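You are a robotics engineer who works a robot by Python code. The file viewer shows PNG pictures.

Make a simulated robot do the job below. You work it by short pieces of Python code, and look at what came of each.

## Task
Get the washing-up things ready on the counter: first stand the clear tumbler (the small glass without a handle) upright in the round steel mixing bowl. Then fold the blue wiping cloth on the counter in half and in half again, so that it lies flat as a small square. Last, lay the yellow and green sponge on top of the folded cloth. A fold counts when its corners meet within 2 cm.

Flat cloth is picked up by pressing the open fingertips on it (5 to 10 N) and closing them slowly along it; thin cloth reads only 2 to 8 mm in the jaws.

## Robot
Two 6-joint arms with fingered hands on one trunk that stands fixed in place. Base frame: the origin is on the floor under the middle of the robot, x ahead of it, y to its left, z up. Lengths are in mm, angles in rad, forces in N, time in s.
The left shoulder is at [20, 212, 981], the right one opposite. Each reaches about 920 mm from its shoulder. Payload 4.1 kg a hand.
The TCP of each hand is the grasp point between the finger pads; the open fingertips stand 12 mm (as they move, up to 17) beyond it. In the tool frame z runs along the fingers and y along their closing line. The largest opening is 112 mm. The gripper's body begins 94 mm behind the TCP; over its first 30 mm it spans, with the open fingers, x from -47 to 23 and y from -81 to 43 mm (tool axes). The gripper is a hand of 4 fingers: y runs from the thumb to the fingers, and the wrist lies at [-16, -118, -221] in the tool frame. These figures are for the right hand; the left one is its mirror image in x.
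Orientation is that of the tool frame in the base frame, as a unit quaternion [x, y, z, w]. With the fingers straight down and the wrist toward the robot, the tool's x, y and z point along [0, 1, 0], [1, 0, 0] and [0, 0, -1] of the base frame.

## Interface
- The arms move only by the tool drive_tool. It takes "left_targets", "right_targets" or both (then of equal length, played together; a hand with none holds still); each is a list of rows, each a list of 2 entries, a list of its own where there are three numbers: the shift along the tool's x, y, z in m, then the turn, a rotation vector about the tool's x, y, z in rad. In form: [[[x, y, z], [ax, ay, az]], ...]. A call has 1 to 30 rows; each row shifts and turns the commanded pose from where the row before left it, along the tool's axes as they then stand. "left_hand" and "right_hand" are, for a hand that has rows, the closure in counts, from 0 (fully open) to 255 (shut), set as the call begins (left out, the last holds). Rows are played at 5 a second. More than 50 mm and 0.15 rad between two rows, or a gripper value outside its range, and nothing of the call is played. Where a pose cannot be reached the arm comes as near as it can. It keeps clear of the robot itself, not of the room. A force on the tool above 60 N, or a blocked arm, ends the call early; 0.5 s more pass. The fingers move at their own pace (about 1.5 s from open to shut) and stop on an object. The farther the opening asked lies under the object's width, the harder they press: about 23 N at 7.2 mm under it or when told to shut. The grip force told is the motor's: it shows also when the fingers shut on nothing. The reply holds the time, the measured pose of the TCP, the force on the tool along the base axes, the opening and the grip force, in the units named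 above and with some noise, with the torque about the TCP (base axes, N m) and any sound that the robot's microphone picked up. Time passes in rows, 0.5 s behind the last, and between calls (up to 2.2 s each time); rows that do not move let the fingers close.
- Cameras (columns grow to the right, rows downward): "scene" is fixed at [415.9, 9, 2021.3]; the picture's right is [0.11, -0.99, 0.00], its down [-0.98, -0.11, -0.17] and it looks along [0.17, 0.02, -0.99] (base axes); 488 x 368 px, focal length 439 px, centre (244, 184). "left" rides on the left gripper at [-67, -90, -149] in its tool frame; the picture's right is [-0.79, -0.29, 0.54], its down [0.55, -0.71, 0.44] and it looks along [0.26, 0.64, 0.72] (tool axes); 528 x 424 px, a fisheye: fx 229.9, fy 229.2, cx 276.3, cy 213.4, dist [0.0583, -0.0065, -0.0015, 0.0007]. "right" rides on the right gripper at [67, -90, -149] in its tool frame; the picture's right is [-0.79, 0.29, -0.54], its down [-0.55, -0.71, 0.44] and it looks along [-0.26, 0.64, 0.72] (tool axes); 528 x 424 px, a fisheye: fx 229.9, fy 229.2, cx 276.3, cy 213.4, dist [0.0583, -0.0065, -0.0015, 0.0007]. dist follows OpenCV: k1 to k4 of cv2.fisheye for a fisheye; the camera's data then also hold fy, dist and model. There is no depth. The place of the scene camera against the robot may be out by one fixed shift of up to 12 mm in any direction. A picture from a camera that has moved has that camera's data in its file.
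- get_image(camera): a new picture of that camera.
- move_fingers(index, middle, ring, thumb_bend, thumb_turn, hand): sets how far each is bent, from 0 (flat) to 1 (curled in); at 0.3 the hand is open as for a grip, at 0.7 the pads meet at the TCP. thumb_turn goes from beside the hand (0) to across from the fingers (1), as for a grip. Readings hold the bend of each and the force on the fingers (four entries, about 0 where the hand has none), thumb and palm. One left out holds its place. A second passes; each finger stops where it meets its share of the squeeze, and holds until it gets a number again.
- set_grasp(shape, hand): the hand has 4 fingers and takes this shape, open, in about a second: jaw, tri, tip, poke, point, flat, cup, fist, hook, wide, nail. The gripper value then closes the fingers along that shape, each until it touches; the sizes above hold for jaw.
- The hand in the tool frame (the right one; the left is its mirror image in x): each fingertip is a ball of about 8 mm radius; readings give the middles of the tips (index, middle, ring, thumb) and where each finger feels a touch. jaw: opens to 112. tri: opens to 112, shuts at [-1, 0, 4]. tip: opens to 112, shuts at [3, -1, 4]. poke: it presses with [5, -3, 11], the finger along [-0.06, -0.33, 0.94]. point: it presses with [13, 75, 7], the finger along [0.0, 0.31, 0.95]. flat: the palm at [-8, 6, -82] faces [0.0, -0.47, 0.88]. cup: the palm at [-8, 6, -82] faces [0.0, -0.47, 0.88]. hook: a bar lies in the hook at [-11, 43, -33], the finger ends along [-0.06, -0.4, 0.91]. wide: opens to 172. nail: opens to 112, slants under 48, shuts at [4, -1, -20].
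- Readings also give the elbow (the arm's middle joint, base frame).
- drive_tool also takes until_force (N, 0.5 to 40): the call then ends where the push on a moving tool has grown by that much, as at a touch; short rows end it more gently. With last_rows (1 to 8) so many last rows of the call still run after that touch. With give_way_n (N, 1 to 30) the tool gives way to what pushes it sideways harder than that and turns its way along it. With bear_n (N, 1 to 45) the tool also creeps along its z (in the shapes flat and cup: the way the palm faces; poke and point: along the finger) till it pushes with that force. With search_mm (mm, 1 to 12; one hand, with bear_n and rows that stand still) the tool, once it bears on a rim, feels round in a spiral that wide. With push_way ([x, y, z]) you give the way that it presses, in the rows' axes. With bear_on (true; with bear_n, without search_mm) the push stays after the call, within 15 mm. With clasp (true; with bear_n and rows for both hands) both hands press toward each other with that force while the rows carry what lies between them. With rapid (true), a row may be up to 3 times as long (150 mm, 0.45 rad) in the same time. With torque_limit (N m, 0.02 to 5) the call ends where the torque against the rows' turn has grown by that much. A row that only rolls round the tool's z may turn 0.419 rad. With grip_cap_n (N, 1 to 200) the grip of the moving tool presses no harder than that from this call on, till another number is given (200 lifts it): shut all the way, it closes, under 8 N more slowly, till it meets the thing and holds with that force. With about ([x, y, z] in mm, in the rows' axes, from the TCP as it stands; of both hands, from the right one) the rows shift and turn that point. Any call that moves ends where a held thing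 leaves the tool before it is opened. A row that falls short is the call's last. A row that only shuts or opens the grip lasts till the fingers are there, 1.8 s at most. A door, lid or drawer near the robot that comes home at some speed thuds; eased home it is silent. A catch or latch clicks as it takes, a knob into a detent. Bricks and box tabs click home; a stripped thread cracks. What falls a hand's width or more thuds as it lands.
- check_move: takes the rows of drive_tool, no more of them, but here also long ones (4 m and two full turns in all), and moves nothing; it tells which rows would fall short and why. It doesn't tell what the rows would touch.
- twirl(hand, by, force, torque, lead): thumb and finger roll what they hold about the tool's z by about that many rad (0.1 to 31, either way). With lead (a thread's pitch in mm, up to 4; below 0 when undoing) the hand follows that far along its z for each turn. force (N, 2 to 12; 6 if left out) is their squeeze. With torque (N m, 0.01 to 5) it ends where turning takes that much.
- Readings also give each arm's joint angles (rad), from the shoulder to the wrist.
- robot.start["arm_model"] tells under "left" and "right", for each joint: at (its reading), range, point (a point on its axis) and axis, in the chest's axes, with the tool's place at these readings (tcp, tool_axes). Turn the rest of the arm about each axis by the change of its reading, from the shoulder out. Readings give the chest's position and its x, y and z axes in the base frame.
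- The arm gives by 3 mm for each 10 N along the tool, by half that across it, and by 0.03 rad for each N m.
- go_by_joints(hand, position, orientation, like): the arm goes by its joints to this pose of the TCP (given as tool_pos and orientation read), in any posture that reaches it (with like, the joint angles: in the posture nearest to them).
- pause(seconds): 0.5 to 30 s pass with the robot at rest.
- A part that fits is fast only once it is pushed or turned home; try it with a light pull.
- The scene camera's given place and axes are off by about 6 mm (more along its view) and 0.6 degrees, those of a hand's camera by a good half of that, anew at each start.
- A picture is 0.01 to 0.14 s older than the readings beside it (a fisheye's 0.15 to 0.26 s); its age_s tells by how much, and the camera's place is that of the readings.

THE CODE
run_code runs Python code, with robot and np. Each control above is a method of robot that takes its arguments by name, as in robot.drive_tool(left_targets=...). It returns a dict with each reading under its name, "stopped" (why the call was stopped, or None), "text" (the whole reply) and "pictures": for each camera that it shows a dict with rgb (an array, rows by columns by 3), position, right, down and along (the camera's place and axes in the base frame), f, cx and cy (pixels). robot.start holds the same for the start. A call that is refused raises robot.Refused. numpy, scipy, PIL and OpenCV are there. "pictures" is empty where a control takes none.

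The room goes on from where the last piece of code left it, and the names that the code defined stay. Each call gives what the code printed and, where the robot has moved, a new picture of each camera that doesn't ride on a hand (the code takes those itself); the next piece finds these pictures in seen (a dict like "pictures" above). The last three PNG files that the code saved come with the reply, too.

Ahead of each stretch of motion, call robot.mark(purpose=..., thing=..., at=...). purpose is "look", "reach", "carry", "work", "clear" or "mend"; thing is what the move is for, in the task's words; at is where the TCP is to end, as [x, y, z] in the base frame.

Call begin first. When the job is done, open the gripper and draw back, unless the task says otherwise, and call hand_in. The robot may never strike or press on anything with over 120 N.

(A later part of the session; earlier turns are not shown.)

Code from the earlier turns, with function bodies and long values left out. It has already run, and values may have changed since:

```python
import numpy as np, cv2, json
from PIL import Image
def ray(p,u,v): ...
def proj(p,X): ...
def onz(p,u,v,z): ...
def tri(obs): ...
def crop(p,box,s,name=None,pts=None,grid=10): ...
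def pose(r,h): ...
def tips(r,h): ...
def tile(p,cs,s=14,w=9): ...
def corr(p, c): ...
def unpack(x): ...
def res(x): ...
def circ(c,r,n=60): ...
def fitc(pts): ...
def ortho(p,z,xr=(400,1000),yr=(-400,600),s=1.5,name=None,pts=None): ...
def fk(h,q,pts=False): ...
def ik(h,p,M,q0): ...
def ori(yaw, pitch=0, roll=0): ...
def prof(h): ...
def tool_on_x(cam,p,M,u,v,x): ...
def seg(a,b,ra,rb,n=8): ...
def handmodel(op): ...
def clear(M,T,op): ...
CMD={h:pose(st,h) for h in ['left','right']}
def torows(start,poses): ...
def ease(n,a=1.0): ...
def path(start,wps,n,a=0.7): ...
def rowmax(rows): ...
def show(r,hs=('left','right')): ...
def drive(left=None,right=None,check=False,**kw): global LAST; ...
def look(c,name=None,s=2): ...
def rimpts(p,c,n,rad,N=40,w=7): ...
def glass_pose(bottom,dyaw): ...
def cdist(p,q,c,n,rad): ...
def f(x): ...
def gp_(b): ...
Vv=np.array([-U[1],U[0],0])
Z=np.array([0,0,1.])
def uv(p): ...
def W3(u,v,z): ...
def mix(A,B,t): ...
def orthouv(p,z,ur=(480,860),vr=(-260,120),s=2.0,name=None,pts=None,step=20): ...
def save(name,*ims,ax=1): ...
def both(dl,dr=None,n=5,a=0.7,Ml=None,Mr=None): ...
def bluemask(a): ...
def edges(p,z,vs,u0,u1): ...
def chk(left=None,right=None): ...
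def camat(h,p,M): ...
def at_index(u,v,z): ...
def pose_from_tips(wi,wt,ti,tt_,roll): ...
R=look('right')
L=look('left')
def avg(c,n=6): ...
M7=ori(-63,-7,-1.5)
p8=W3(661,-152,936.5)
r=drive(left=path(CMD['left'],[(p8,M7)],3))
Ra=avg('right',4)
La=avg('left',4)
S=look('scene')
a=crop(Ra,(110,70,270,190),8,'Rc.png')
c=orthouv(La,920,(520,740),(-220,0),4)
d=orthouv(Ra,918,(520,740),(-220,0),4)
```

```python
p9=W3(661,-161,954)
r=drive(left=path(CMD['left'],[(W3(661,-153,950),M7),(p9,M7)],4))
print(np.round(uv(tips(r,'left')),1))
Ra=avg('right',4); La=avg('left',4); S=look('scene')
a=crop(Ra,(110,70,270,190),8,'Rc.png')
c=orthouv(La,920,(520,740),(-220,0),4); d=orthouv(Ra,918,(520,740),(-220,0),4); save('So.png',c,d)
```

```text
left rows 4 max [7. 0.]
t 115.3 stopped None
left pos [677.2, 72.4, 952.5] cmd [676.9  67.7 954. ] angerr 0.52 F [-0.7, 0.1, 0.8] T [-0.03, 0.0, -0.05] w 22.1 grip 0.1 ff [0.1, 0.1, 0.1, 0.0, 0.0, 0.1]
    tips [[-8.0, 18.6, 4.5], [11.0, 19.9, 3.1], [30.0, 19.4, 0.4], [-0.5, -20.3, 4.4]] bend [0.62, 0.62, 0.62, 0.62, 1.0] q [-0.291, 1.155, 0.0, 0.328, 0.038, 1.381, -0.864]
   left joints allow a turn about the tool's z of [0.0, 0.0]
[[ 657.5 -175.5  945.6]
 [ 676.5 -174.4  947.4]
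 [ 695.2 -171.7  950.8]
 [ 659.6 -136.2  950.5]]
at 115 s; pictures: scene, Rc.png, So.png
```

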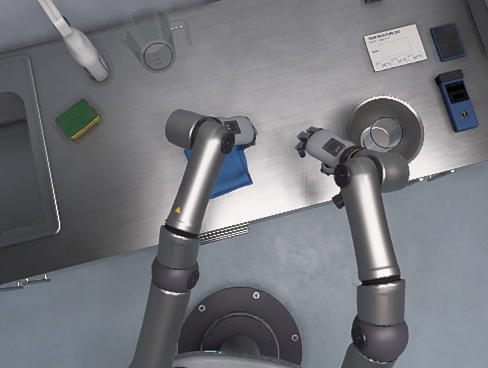

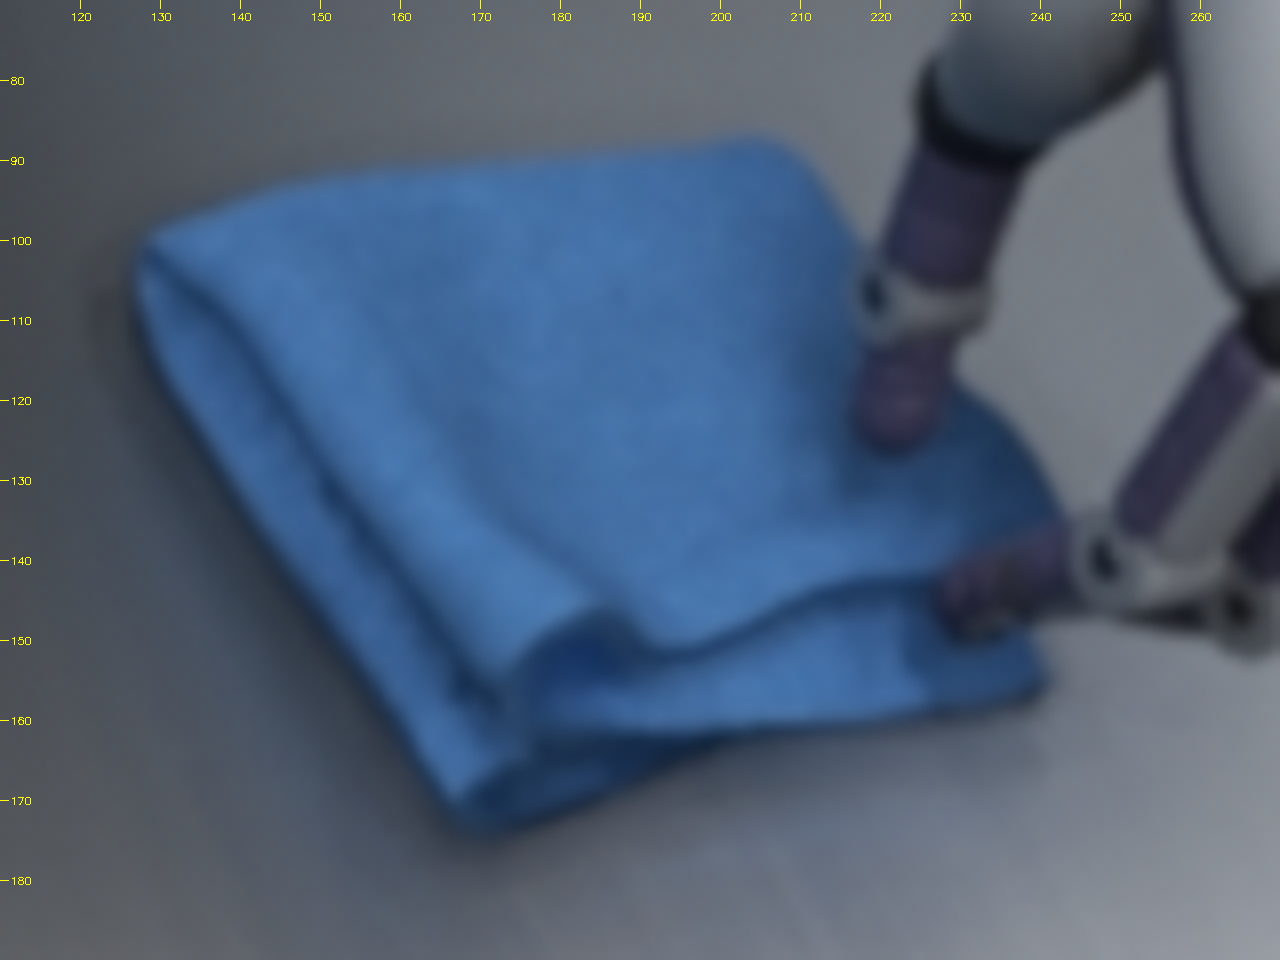

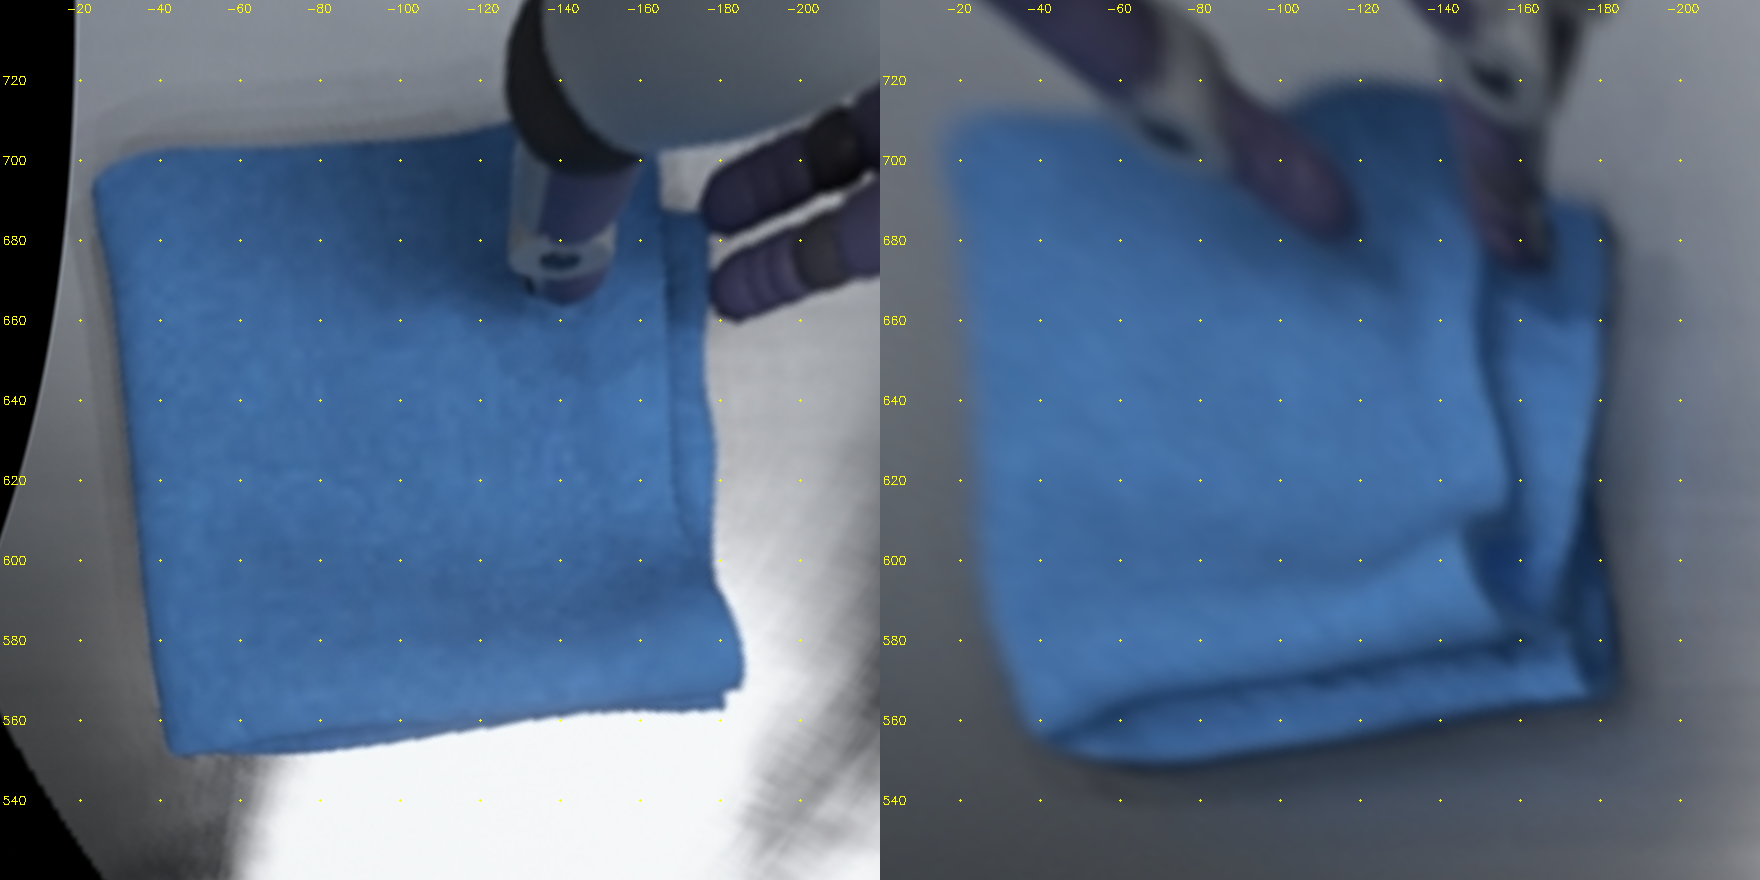

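```python
M8=ori(-63,-8,-1.5)
p10=W3(661,-161,928.3)
robot.mark(purpose='mend',thing='blue wiping cloth',at=[float(x) for x in p10])
r=drive(left=path(CMD['left'],[(p10,M8)],4))
print(np.round(uv(tips(r,'left')),1))
R0=avg('right',3); a0=crop(R0,(160,105,260,180),9)
pc,Mc=CMD['left']
r=drive(left=path(CMD['left'],[(pc+3.5*Vv+0.5*Z,ori(-63,-7,-1.5))],2,0),left_hand=222,grip_cap_n=7)
print(np.round(uv(tips(r,'left')),1))
R=avg('right',3); a=crop(R,(160,105,260,180),9); save('Rc.png',a0,a)
```

```text
left rows 4 max [8.29 0.01]
t 116.5 stopped None
left pos [677.9, 71.7, 929.0] cmd [676.9  67.7 928.3] angerr 0.44 F [-1.7, -0.7, 5.9] T [0.12, 0.05, 0.04] w 22.5 grip 0.1 ff [0.1, 0.0, 0.0, 0.1, 0.0, 0.0]
    tips [[-8.0, 18.6, 4.5], [10.7, 19.0, 4.2], [30.0, 19.4, 0.4], [0.4, -21.2, 3.6]] bend [0.62, 0.62, 0.62, 0.62, 1.0] q [-0.284, 1.133, 0.0, 0.459, 0.026, 1.283, -0.869]
   left joints allow a turn about the tool's z of [0.0, -2.094]
[[ 657.9 -176.3  921.8]
 [ 676.5 -174.2  922.6]
 [ 695.6 -172.5  926.8]
 [ 660.8 -136.2  928.3]]
left rows 2 max [1.77 0.01]
t 117.4 stopped None
left pos [675.2, 76.2, 929.7] cmd [675.8  71.  928.8] angerr 0.74 F [-0.7, 0.2, 4.4] T [0.06, 0.02, 0.02] w 19.3 grip 7.0 ff [0.0, 0.0, 0.1, 0.0, 0.1, 0.1]
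    tips [[-6.9, 12.2, 3.1], [11.4, 15.9, 3.5], [28.5, 12.8, 0.5], [0.3, -13.4, 2.2]] bend [0.68, 0.65, 0.67, 0.63, 1.0] q [-0.274, 1.08, 0.0, 0.571, 0.042, 1.21, -0.883]
   left joints allow a turn about the tool's z of [0.0, -2.094]
[[ 657.1 -165.   925. ]
 [ 675.8 -166.   924.8]
 [ 692.2 -161.   928.6]
 [ 660.6 -138.9  929.1]]
at 117 s; pictures: scene, Rc.png
```

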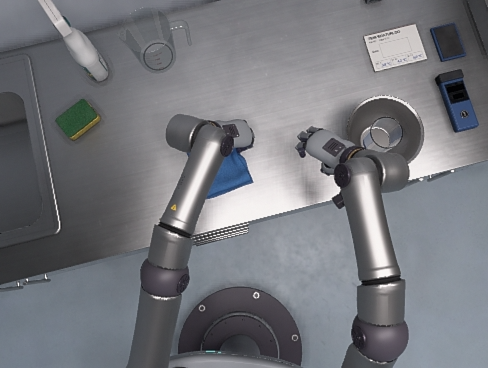

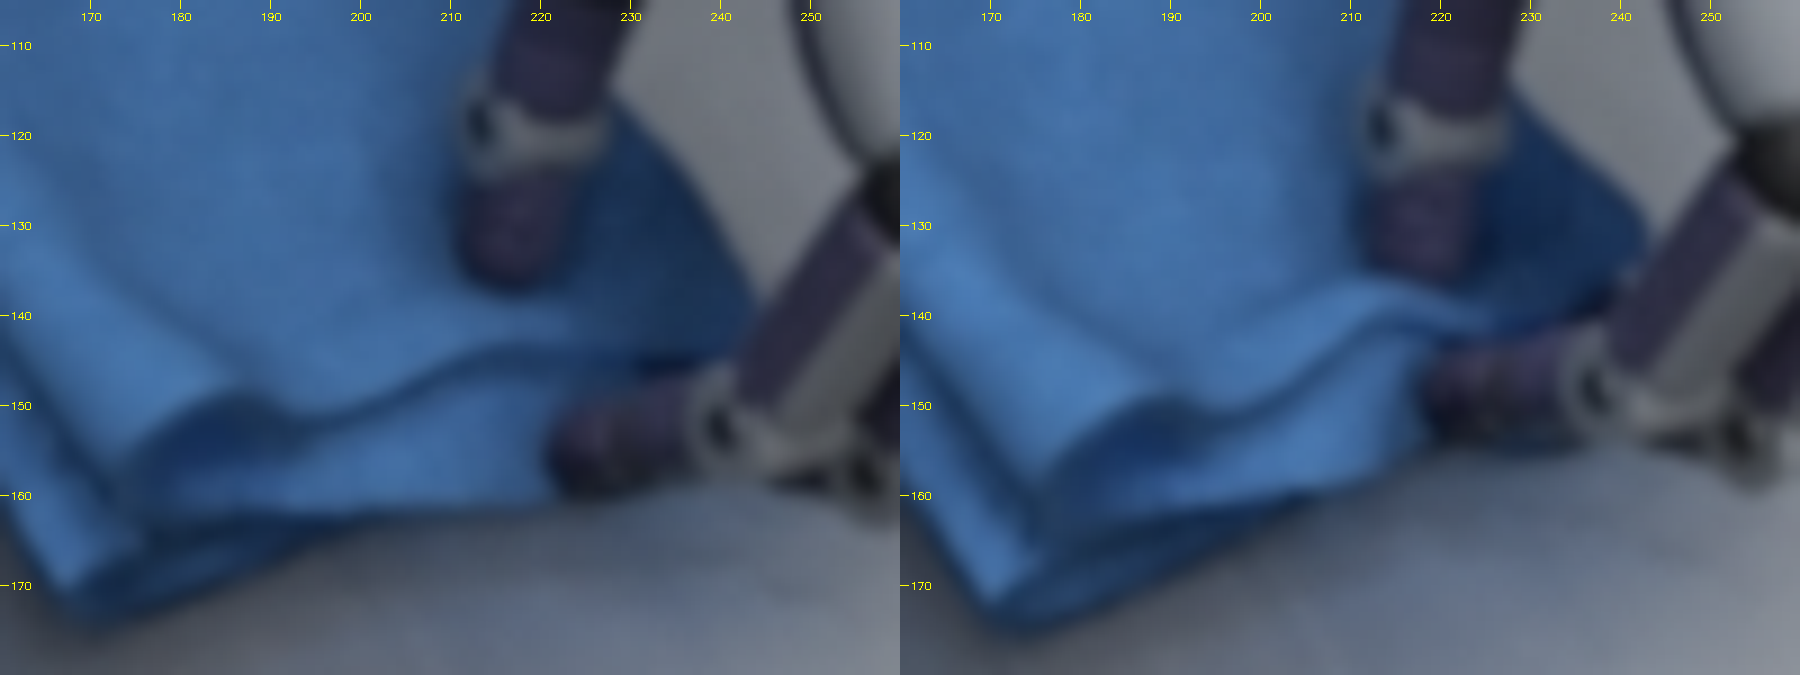

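```python
pc,Mc=CMD['left']
th=pc+Mc@np.array([0.3,-13.4,2.2])
M5=ori(-63,-4,-1.5)
p11=th-M5@np.array([0.3,-12,2.2])
r=drive(left=path(CMD['left'],[(p11,M5)],2,0)+[(p11,M5)],left_hand=255,grip_cap_n=10)
print(np.round(uv(tips(r,'left')),1)); pin=CMD['left']; pinm=pose(r,'left'); thumb0=uv(tips(r,'left'))[3]
R0=avg('right',3); a0=crop(R0,(160,95,260,180),9)
w1=(W3(660,-148,958),ori(-62,1,-2))
r=drive(left=path(pin,[w1],4))
print(np.round(uv(tips(r,'left')),1))
R=avg('right',3); a=crop(R,(160,95,260,180),9); save('Rc.png',a0,a)
L=look('left'); b=crop(L,(240,150,490,424),4,'Lc.png')
```

```text
left rows 3 max [0.83 0.03]
t 118.5 stopped None
left pos [674.0, 76.7, 930.6] cmd [675.1  72.3 929.6] angerr 0.75 F [-1.1, 1.1, 4.6] T [0.03, 0.01, 0.0] w 12.6 grip 9.4 ff [0.0, 0.1, 0.0, 0.0, 0.1, 0.1]
    tips [[-6.9, 11.5, 3.9], [10.6, 13.4, 3.6], [28.6, 9.1, 0.5], [-0.3, -11.0, 2.2]] bend [0.69, 0.66, 0.69, 0.66, 1.0] q [-0.258, 1.03, 0.0, 0.672, 0.087, 1.129, -0.918]
   left joints allow a turn about the tool's z of [0.0, -0.524]
[[ 656.1 -163.6  925.7]
 [ 673.7 -163.   926.4]
 [ 690.8 -156.4  930.4]
 [ 659.4 -140.6  929.2]]
left rows 4 max [9.52 0.03]
t 119.8 stopped None
left pos [670.2, 83.2, 956.8] cmd [671.7  79.6 958. ] angerr 0.56 F [0.5, -0.2, 1.1] T [-0.03, 0.03, 0.01] w 12.7 grip 9.9 ff [0.1, 0.0, 0.0, 0.1, 0.1, 0.1]
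    tips [[-7.5, 9.4, 3.5], [11.2, 13.3, 3.1], [28.6, 9.1, 0.5], [-0.3, -10.1, 2.4]] bend [0.69, 0.67, 0.7, 0.66, 1.0] q [-0.237, 0.929, 0.0, 0.787, 0.173, 1.052, -0.974]
   left joints allow a turn about the tool's z of [0.175, -0.524]
[[ 654.  -154.6  953.2]
 [ 673.  -155.6  954.5]
 [ 689.4 -148.8  957.7]
 [ 658.1 -134.2  954.1]]
at 120 s; pictures: scene, Rc.png, Lc.png
```

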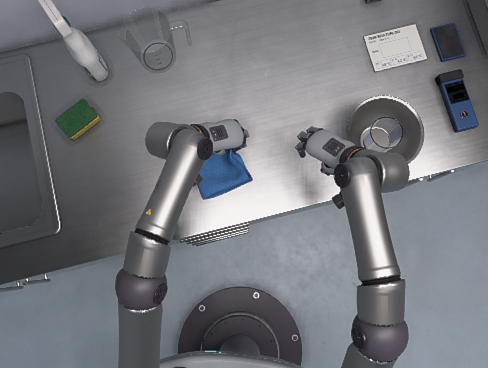

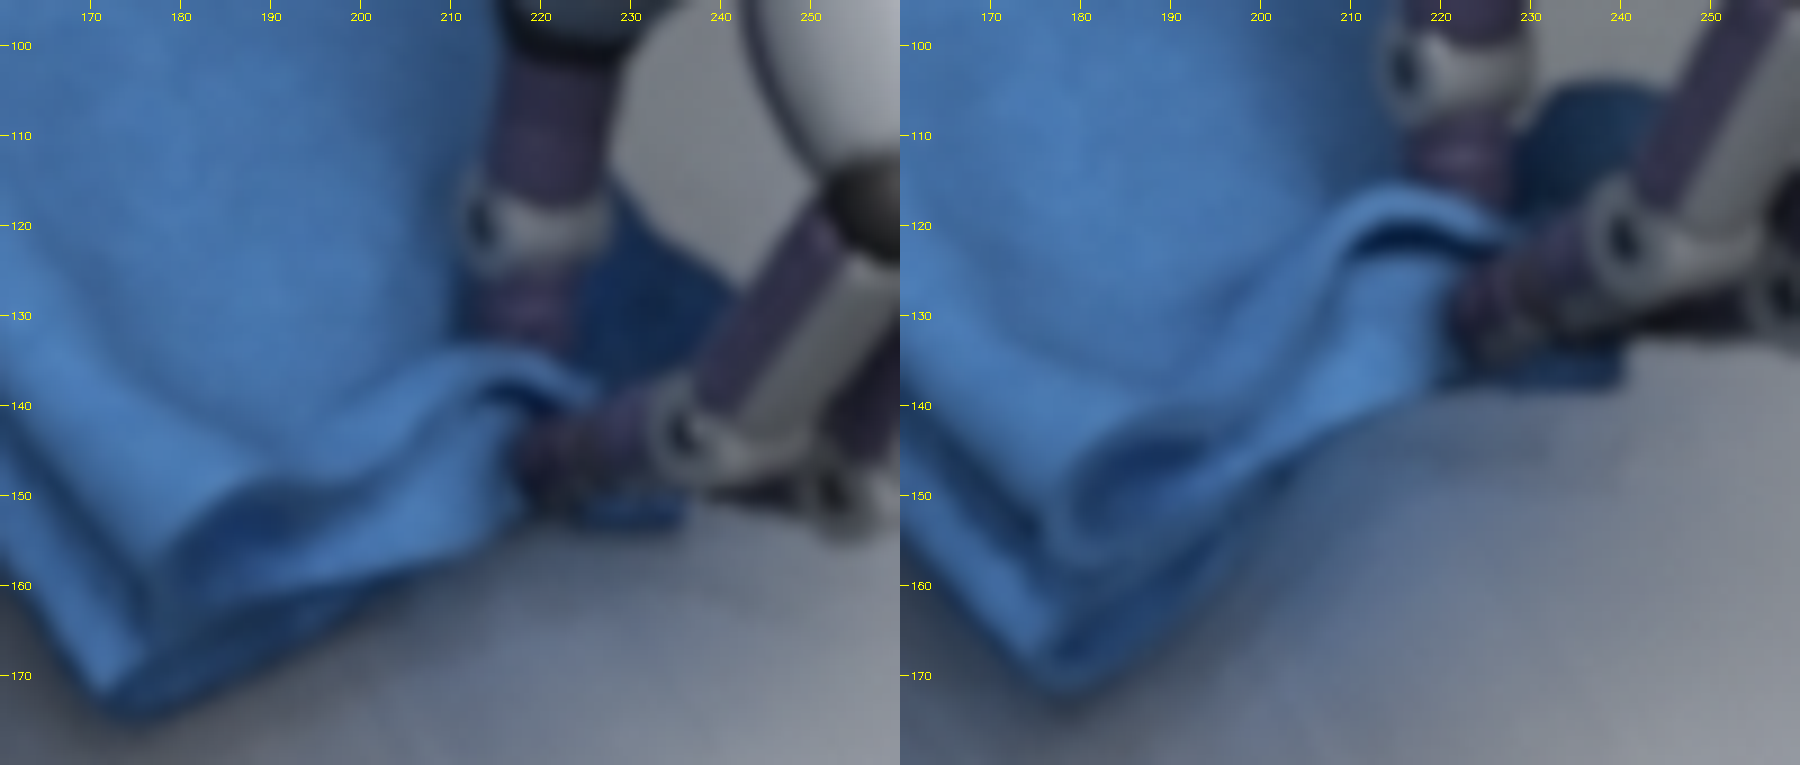

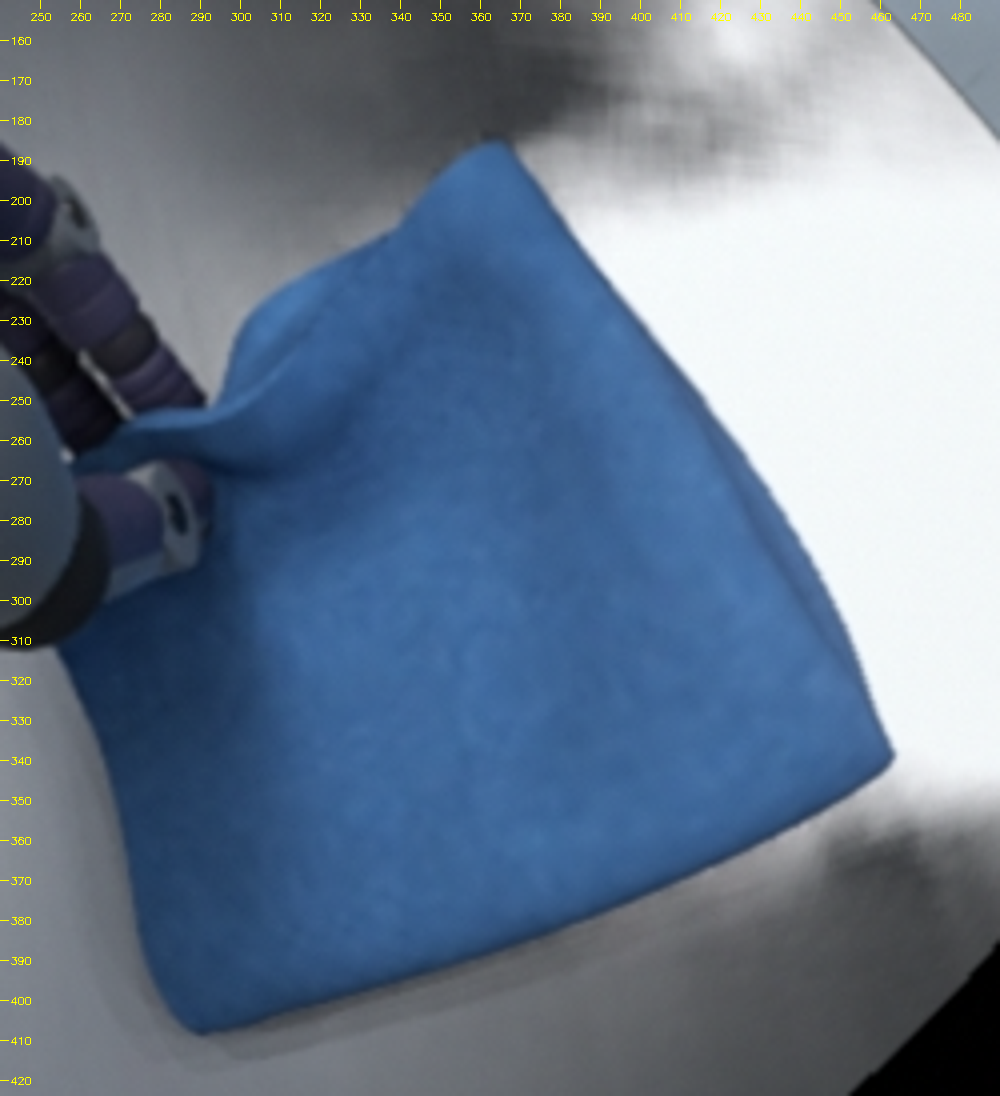

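```python
S=avg('scene',6); Ra=avg('right',4); La=avg('left',4)
c=orthouv(S,922,(520,740),(-220,0),4); d=orthouv(La,922,(520,740),(-220,0),4); save('So.png',c,d)
a=crop(Ra,(110,70,270,190),8); a=np.clip((a/255.)**0.7*290,0,255).astype(np.uint8); Image.fromarray(a).save('Rc.png')
a=crop(Ra,(160,110,250,180),14); a=np.clip(((a/255.)**0.6-0.2)*400,0,255).astype(np.uint8); Image.fromarray(a).save('Rd.png')
```

```text
at 120 s; pictures: So.png, Rc.png, Rd.png
```

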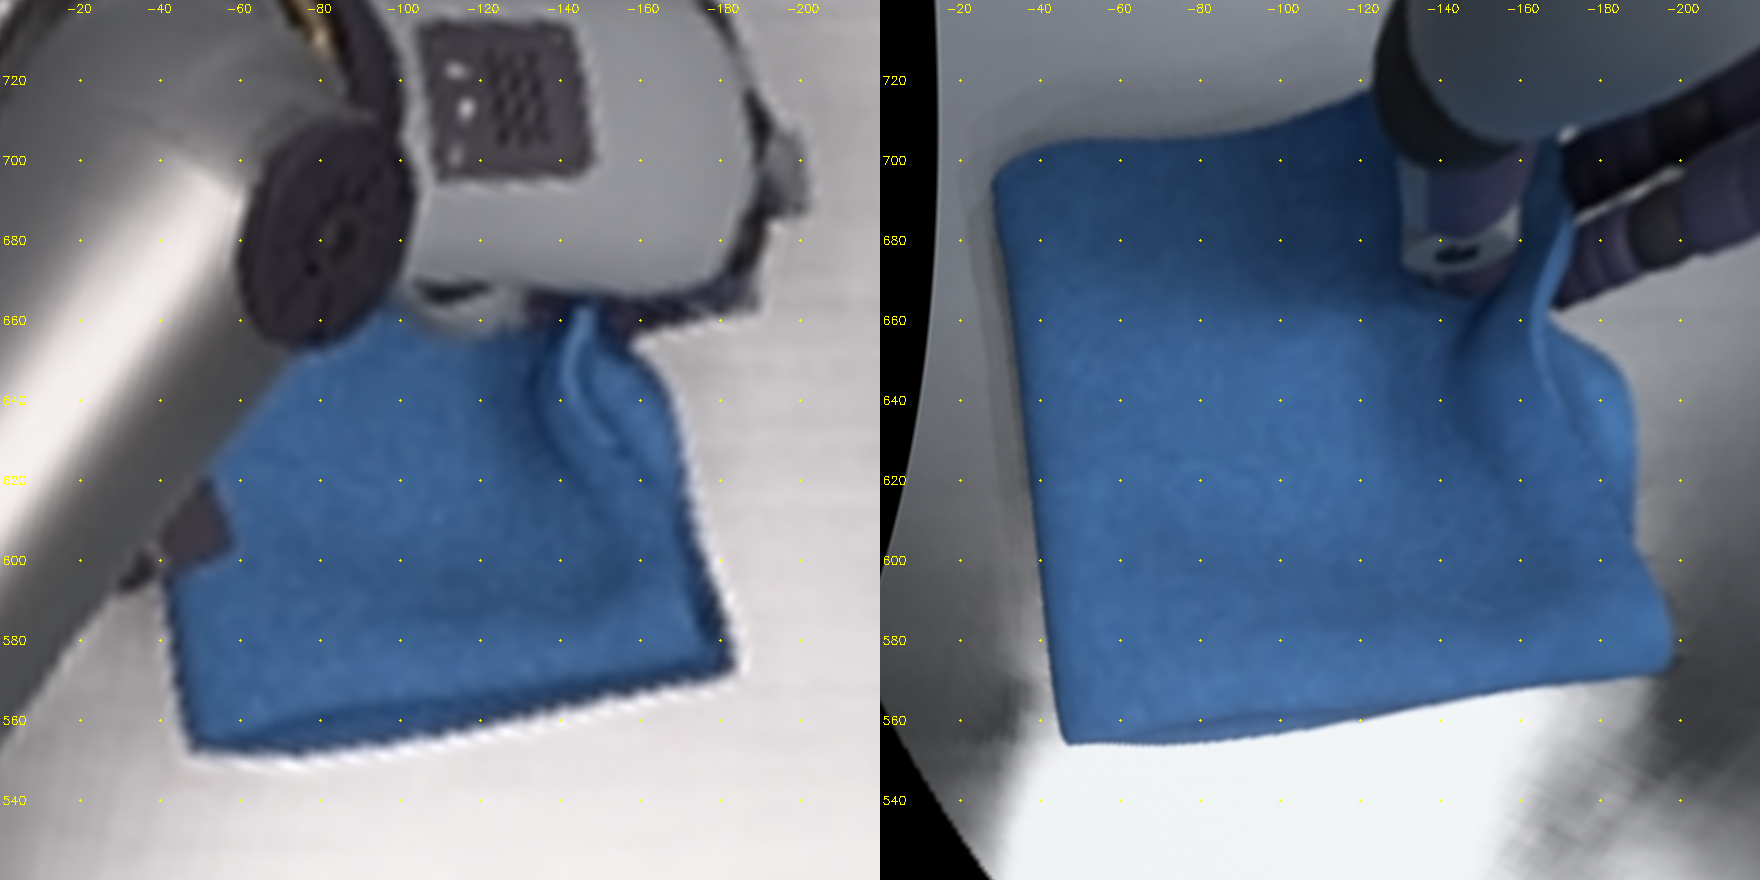

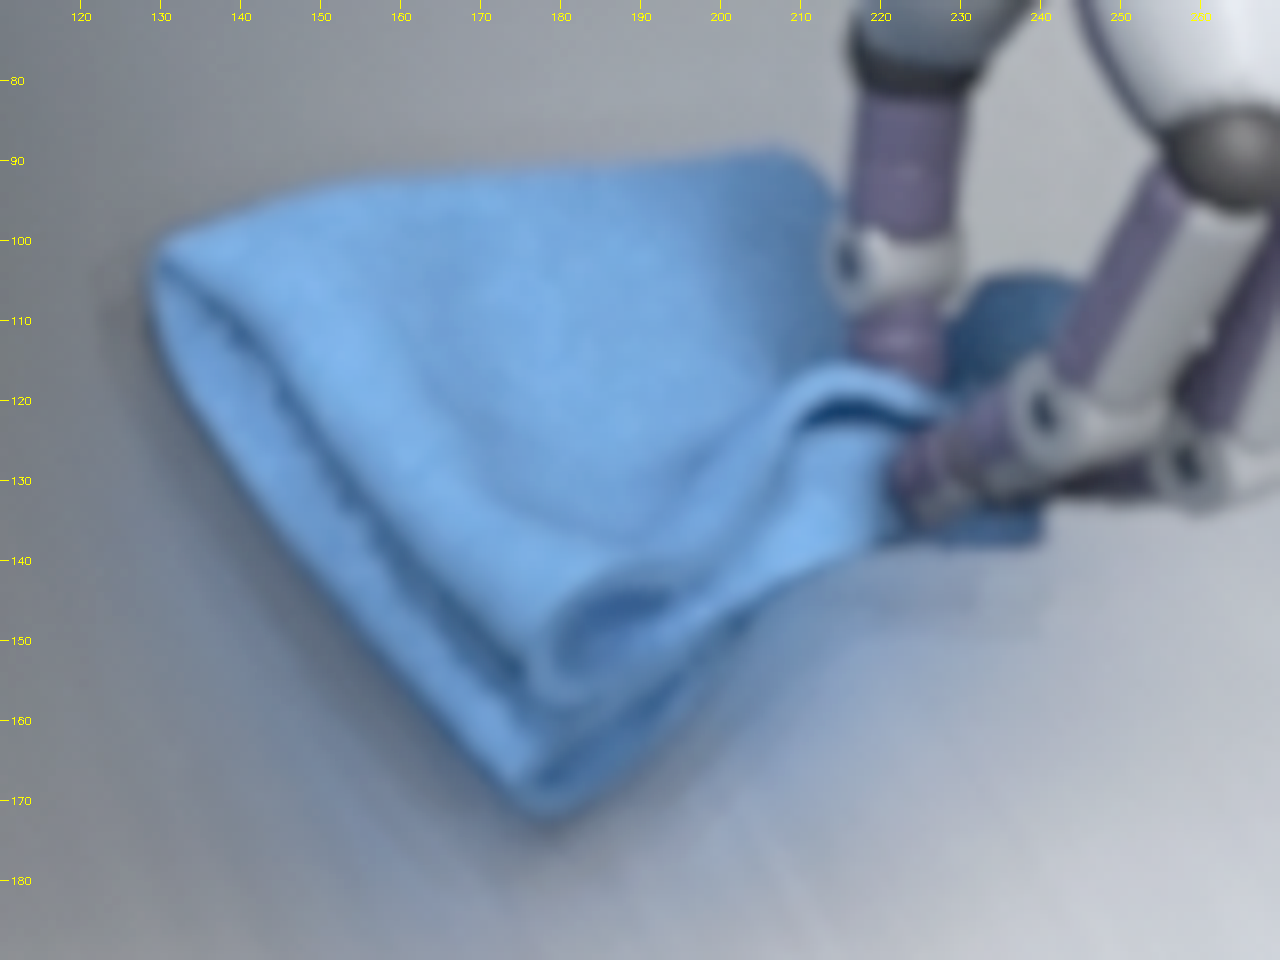

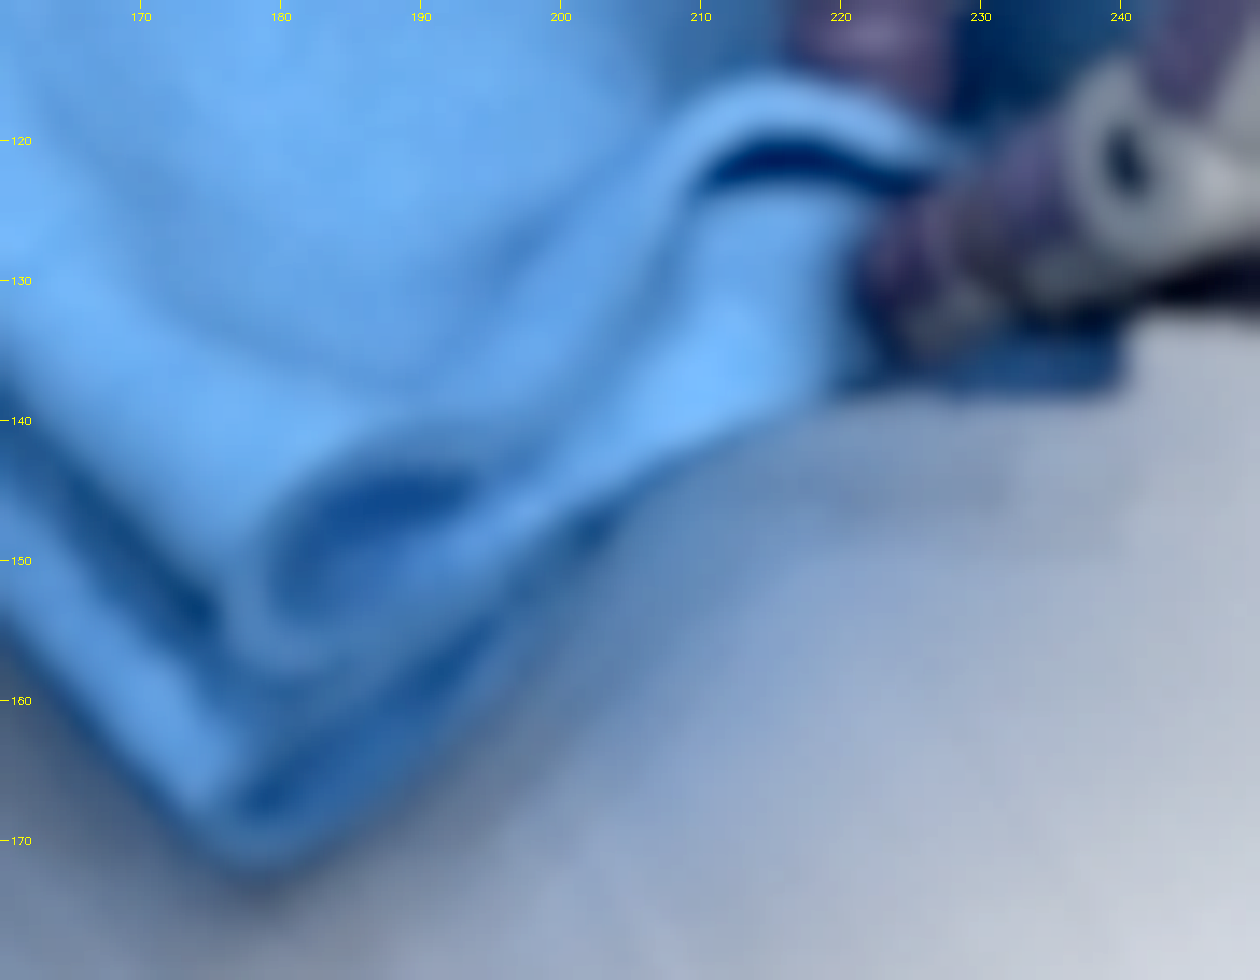

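```python
r=drive(left=[CMD['left']]*2,left_hand=255,grip_cap_n=1)
print(np.round(uv(tips(r,'left')),1))
R=avg('right',3); a=crop(R,(110,70,270,190),8); a=np.clip((a/255.)**0.7*290,0,255).astype(np.uint8); Image.fromarray(a).save('Rc.png')
```

```text
left rows 2 max [0. 0.]
t 120.8 stopped None
left pos [670.2, 83.0, 956.5] cmd [671.7  79.6 958. ] angerr 0.41 F [0.0, 0.3, -0.6] T [-0.04, 0.0, 0.01] w 9.4 grip 1.7 ff [0.0, 0.1, 0.0, 0.1, 0.0, 0.0]
    tips [[-7.8, 11.1, 4.4], [10.5, 13.4, 4.0], [30.0, 8.4, -0.4], [0.5, -12.6, 3.2]] bend [0.68, 0.66, 0.7, 0.67, 1.0] q [-0.237, 0.93, 0.0, 0.787, 0.171, 1.052, -0.972]
   left_mean force [0.05, -0.4, -0.27]
   right_mean force [-0.11, 0.32, -0.08]
   left joints allow a turn about the tool's z of [0.175, -0.524]
[[ 653.9 -156.6  952. ]
 [ 672.3 -156.   953.2]
 [ 690.6 -148.1  958.3]
 [ 658.4 -131.9  953. ]]
at 121 s; pictures: scene, Rc.png
```

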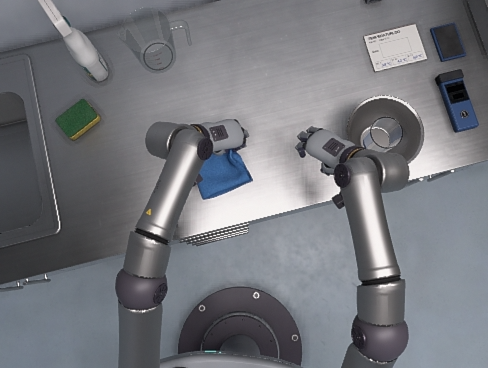

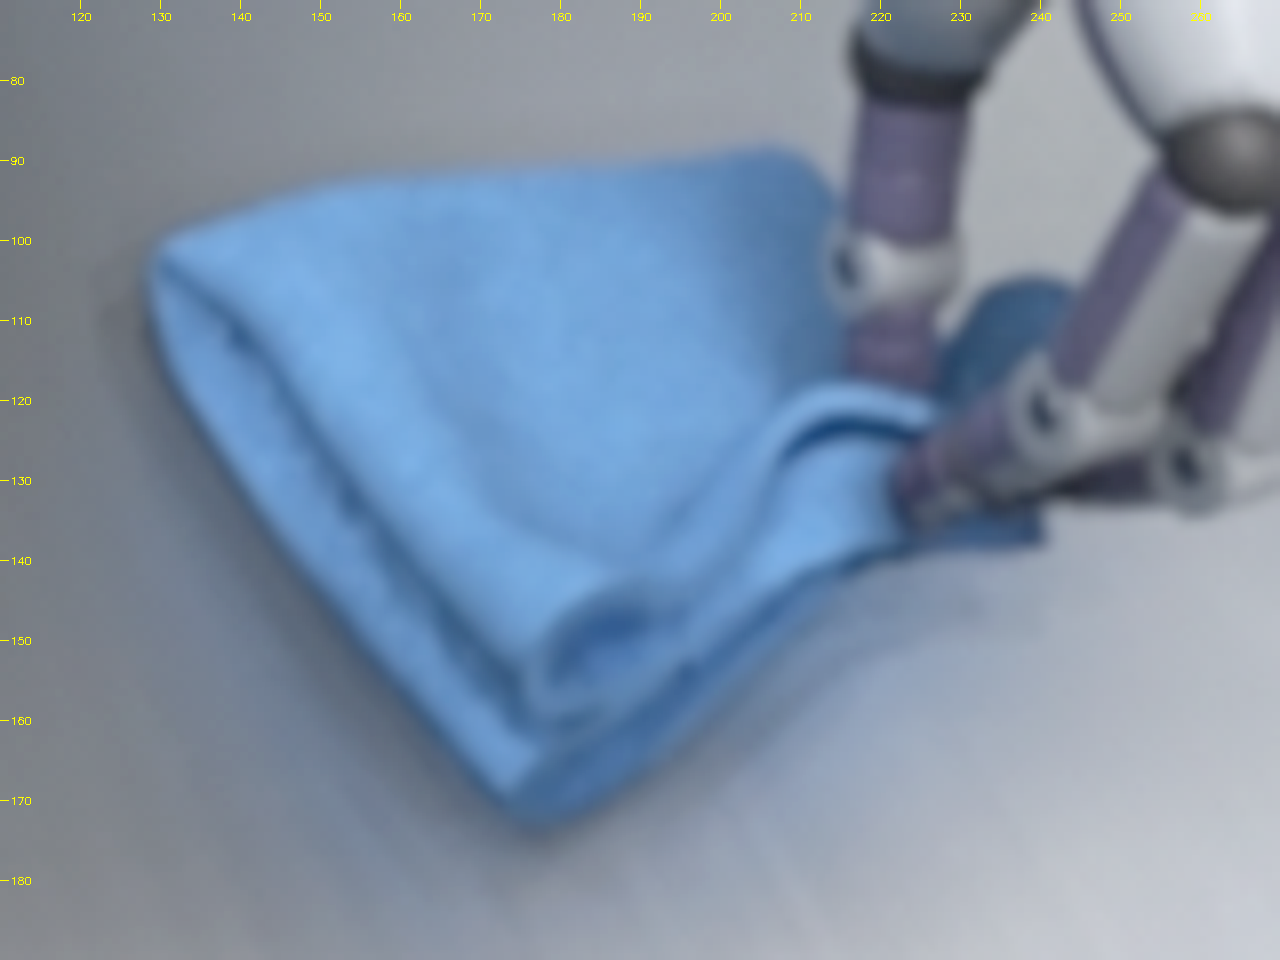

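```python
def enh(a): return np.clip(((a/255.)**0.6-0.2)*400,0,255).astype(np.uint8)
a0=enh(crop(R,(160,100,255,180),10))
r=robot.pause(seconds=1.5); LAST=r; show(r,['left'])
R=avg('right',3); a=enh(crop(R,(160,100,255,180),10)); save('Rc.png',a0,a)
```

```text
t 122.4 stopped None
left pos [670.2, 83.1, 956.6] cmd [671.7  79.6 958. ] angerr 0.41 F [-0.1, 0.2, -0.5] T [0.01, 0.02, 0.05] w 5.2 grip 1.5 ff [0.1, 0.0, 0.1, 0.0, 0.0, 0.0]
    tips [[-7.1, 8.9, 5.1], [10.8, 12.0, 4.8], [29.6, 6.4, 0.4], [-0.1, -11.9, 3.7]] bend [0.68, 0.67, 0.71, 0.68, 1.0] q [-0.237, 0.93, 0.0, 0.787, 0.171, 1.052, -0.972]
   left_mean force [0.07, 0.07, -0.12]
   right_mean force [0.15, -0.1, -0.04]
at 122 s; pictures: scene, Rc.png
```

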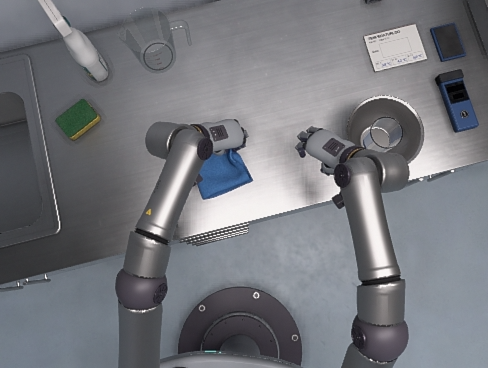

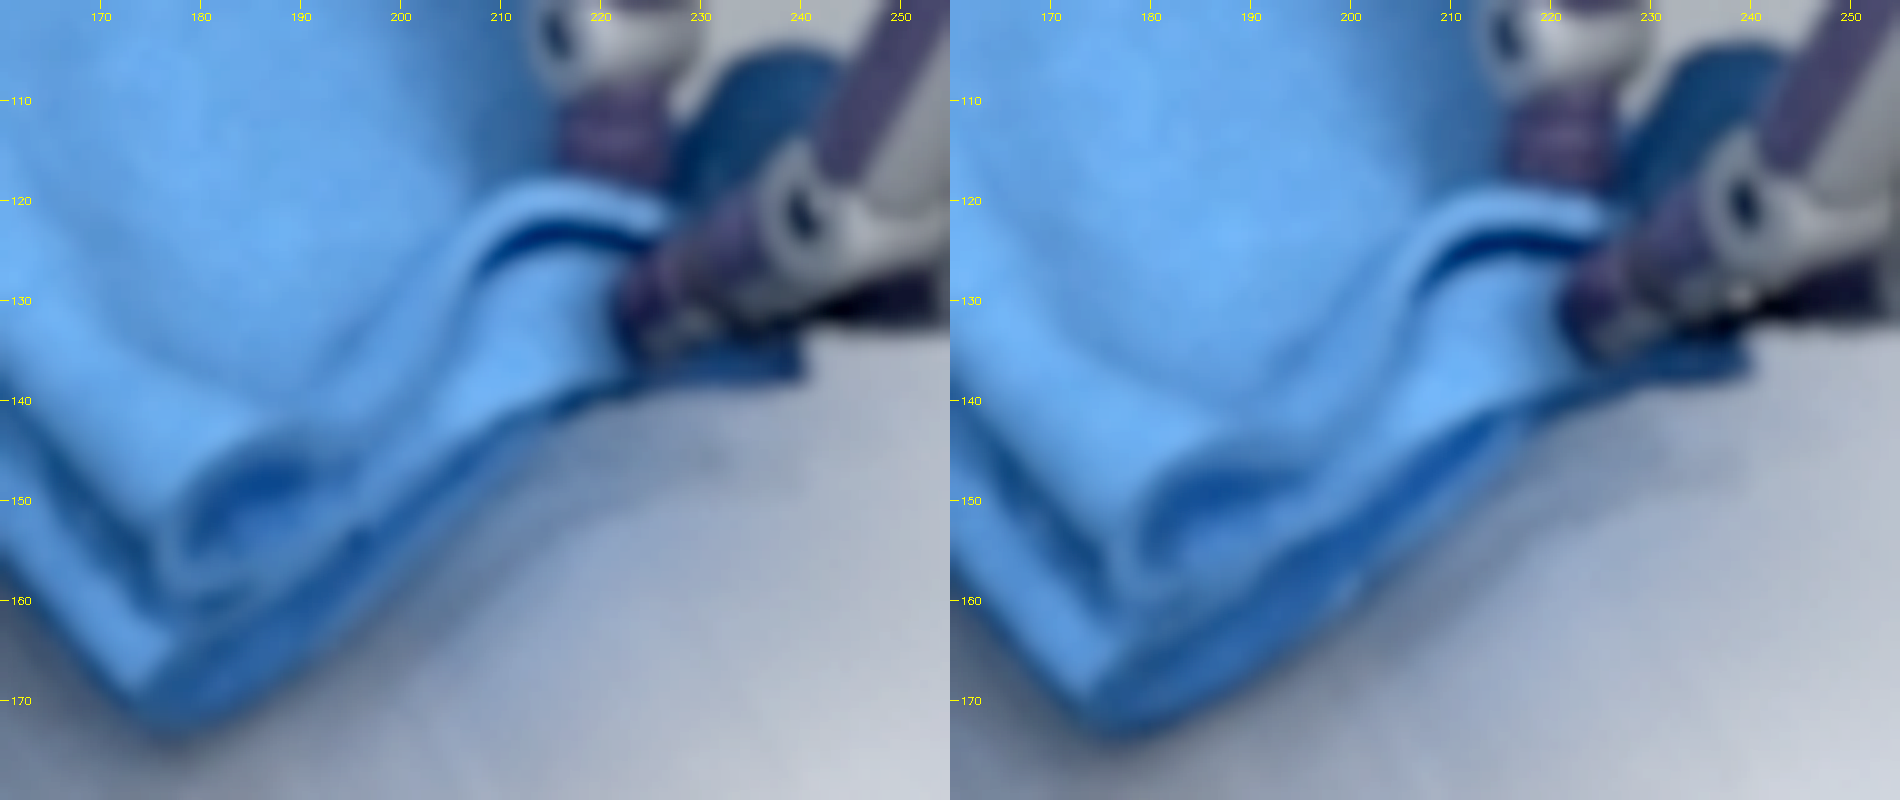

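```python
a0=a
w2=(W3(660.5,-139,974),ori(-61.5,2.5,-3))
r=drive(left=path(CMD['left'],[w2],4))
R=avg('right',3); a=enh(crop(R,(160,85,255,180),10)); save('Rc.png',a)
```

```text
left rows 4 max [5.92 0.01]
t 123.7 stopped None
left pos [668.7, 92.3, 973.5] cmd [669.2  88.3 974. ] angerr 0.31 F [0.9, 0.6, 0.1] T [-0.01, -0.01, 0.01] w 5.4 grip 1.1 ff [0.0, 0.0, 0.0, 0.0, 0.1, 0.1]
    tips [[-7.1, 8.9, 5.1], [10.8, 12.0, 4.8], [29.3, 5.1, 0.5], [-0.5, -12.0, 3.6]] bend [0.68, 0.67, 0.71, 0.67, 1.0] q [-0.23, 0.88, 0.0, 0.831, 0.187, 1.028, -0.99]
   left joints allow a turn about the tool's z of [0.175, -0.524]
at 124 s; pictures: scene, Rc.png
```

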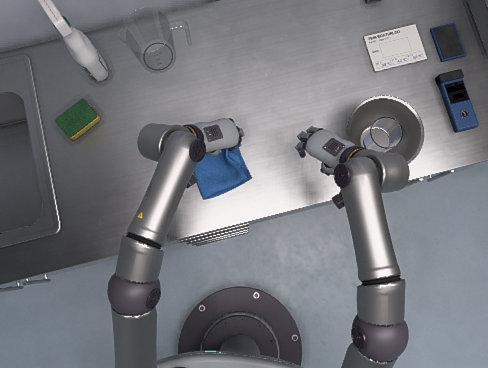

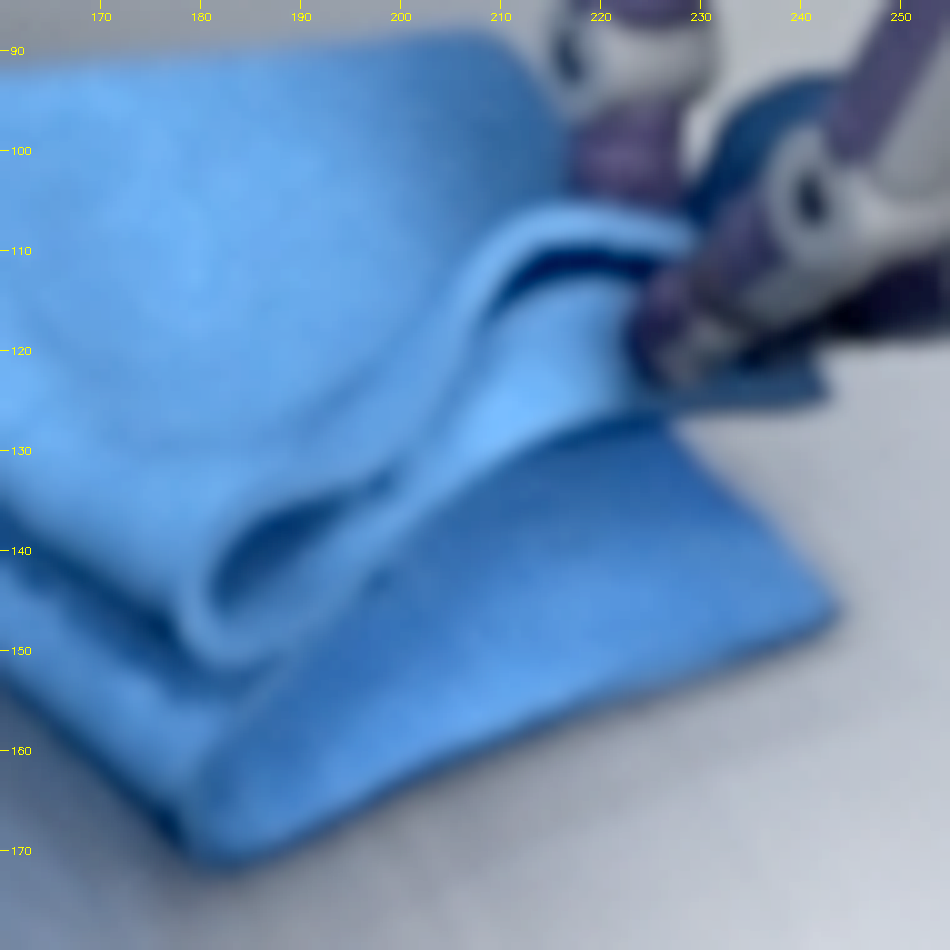

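```python
print('A',uv(onz(R,244,146,913.5)), 'edge',[np.round(uv(onz(R,*p,913.5))[:2],1) for p in [(220,155),(200,164),(183,172)]])
a0=enh(crop(R,(165,90,250,175),11))
r=robot.pause(seconds=2); LAST=r; show(r,['left'])
R=avg('right',3); a=enh(crop(R,(165,90,250,175),11)); save('Rc.png',a0,a)
L=avg('left',3); b=crop(L,(220,150,490,424),4,'Lc.png')
```

```text
A [ 709.   -160.71  913.5 ] edge [array([ 655.9, -169.1]), array([ 617.4, -176.8]), array([ 588.3, -182.6])]
t 125.8 stopped None
left pos [668.5, 91.8, 973.7] cmd [669.2  88.3 974. ] angerr 0.31 F [-0.4, -0.6, 0.2] T [0.02, -0.01, 0.01] w 5.4 grip 0.6 ff [0.0, 0.1, 0.0, 0.0, 0.0, 0.0]
    tips [[-7.1, 8.9, 5.1], [10.8, 12.0, 4.8], [29.3, 5.1, 0.5], [-0.5, -12.0, 3.6]] bend [0.68, 0.67, 0.71, 0.67, 1.0] q [-0.23, 0.883, 0.0, 0.826, 0.187, 1.033, -0.986]
   left_mean force [-0.17, 0.08, -0.13]
   right_mean force [-0.09, 0.16, 0.0]
at 126 s; pictures: scene, Rc.png, Lc.png
```

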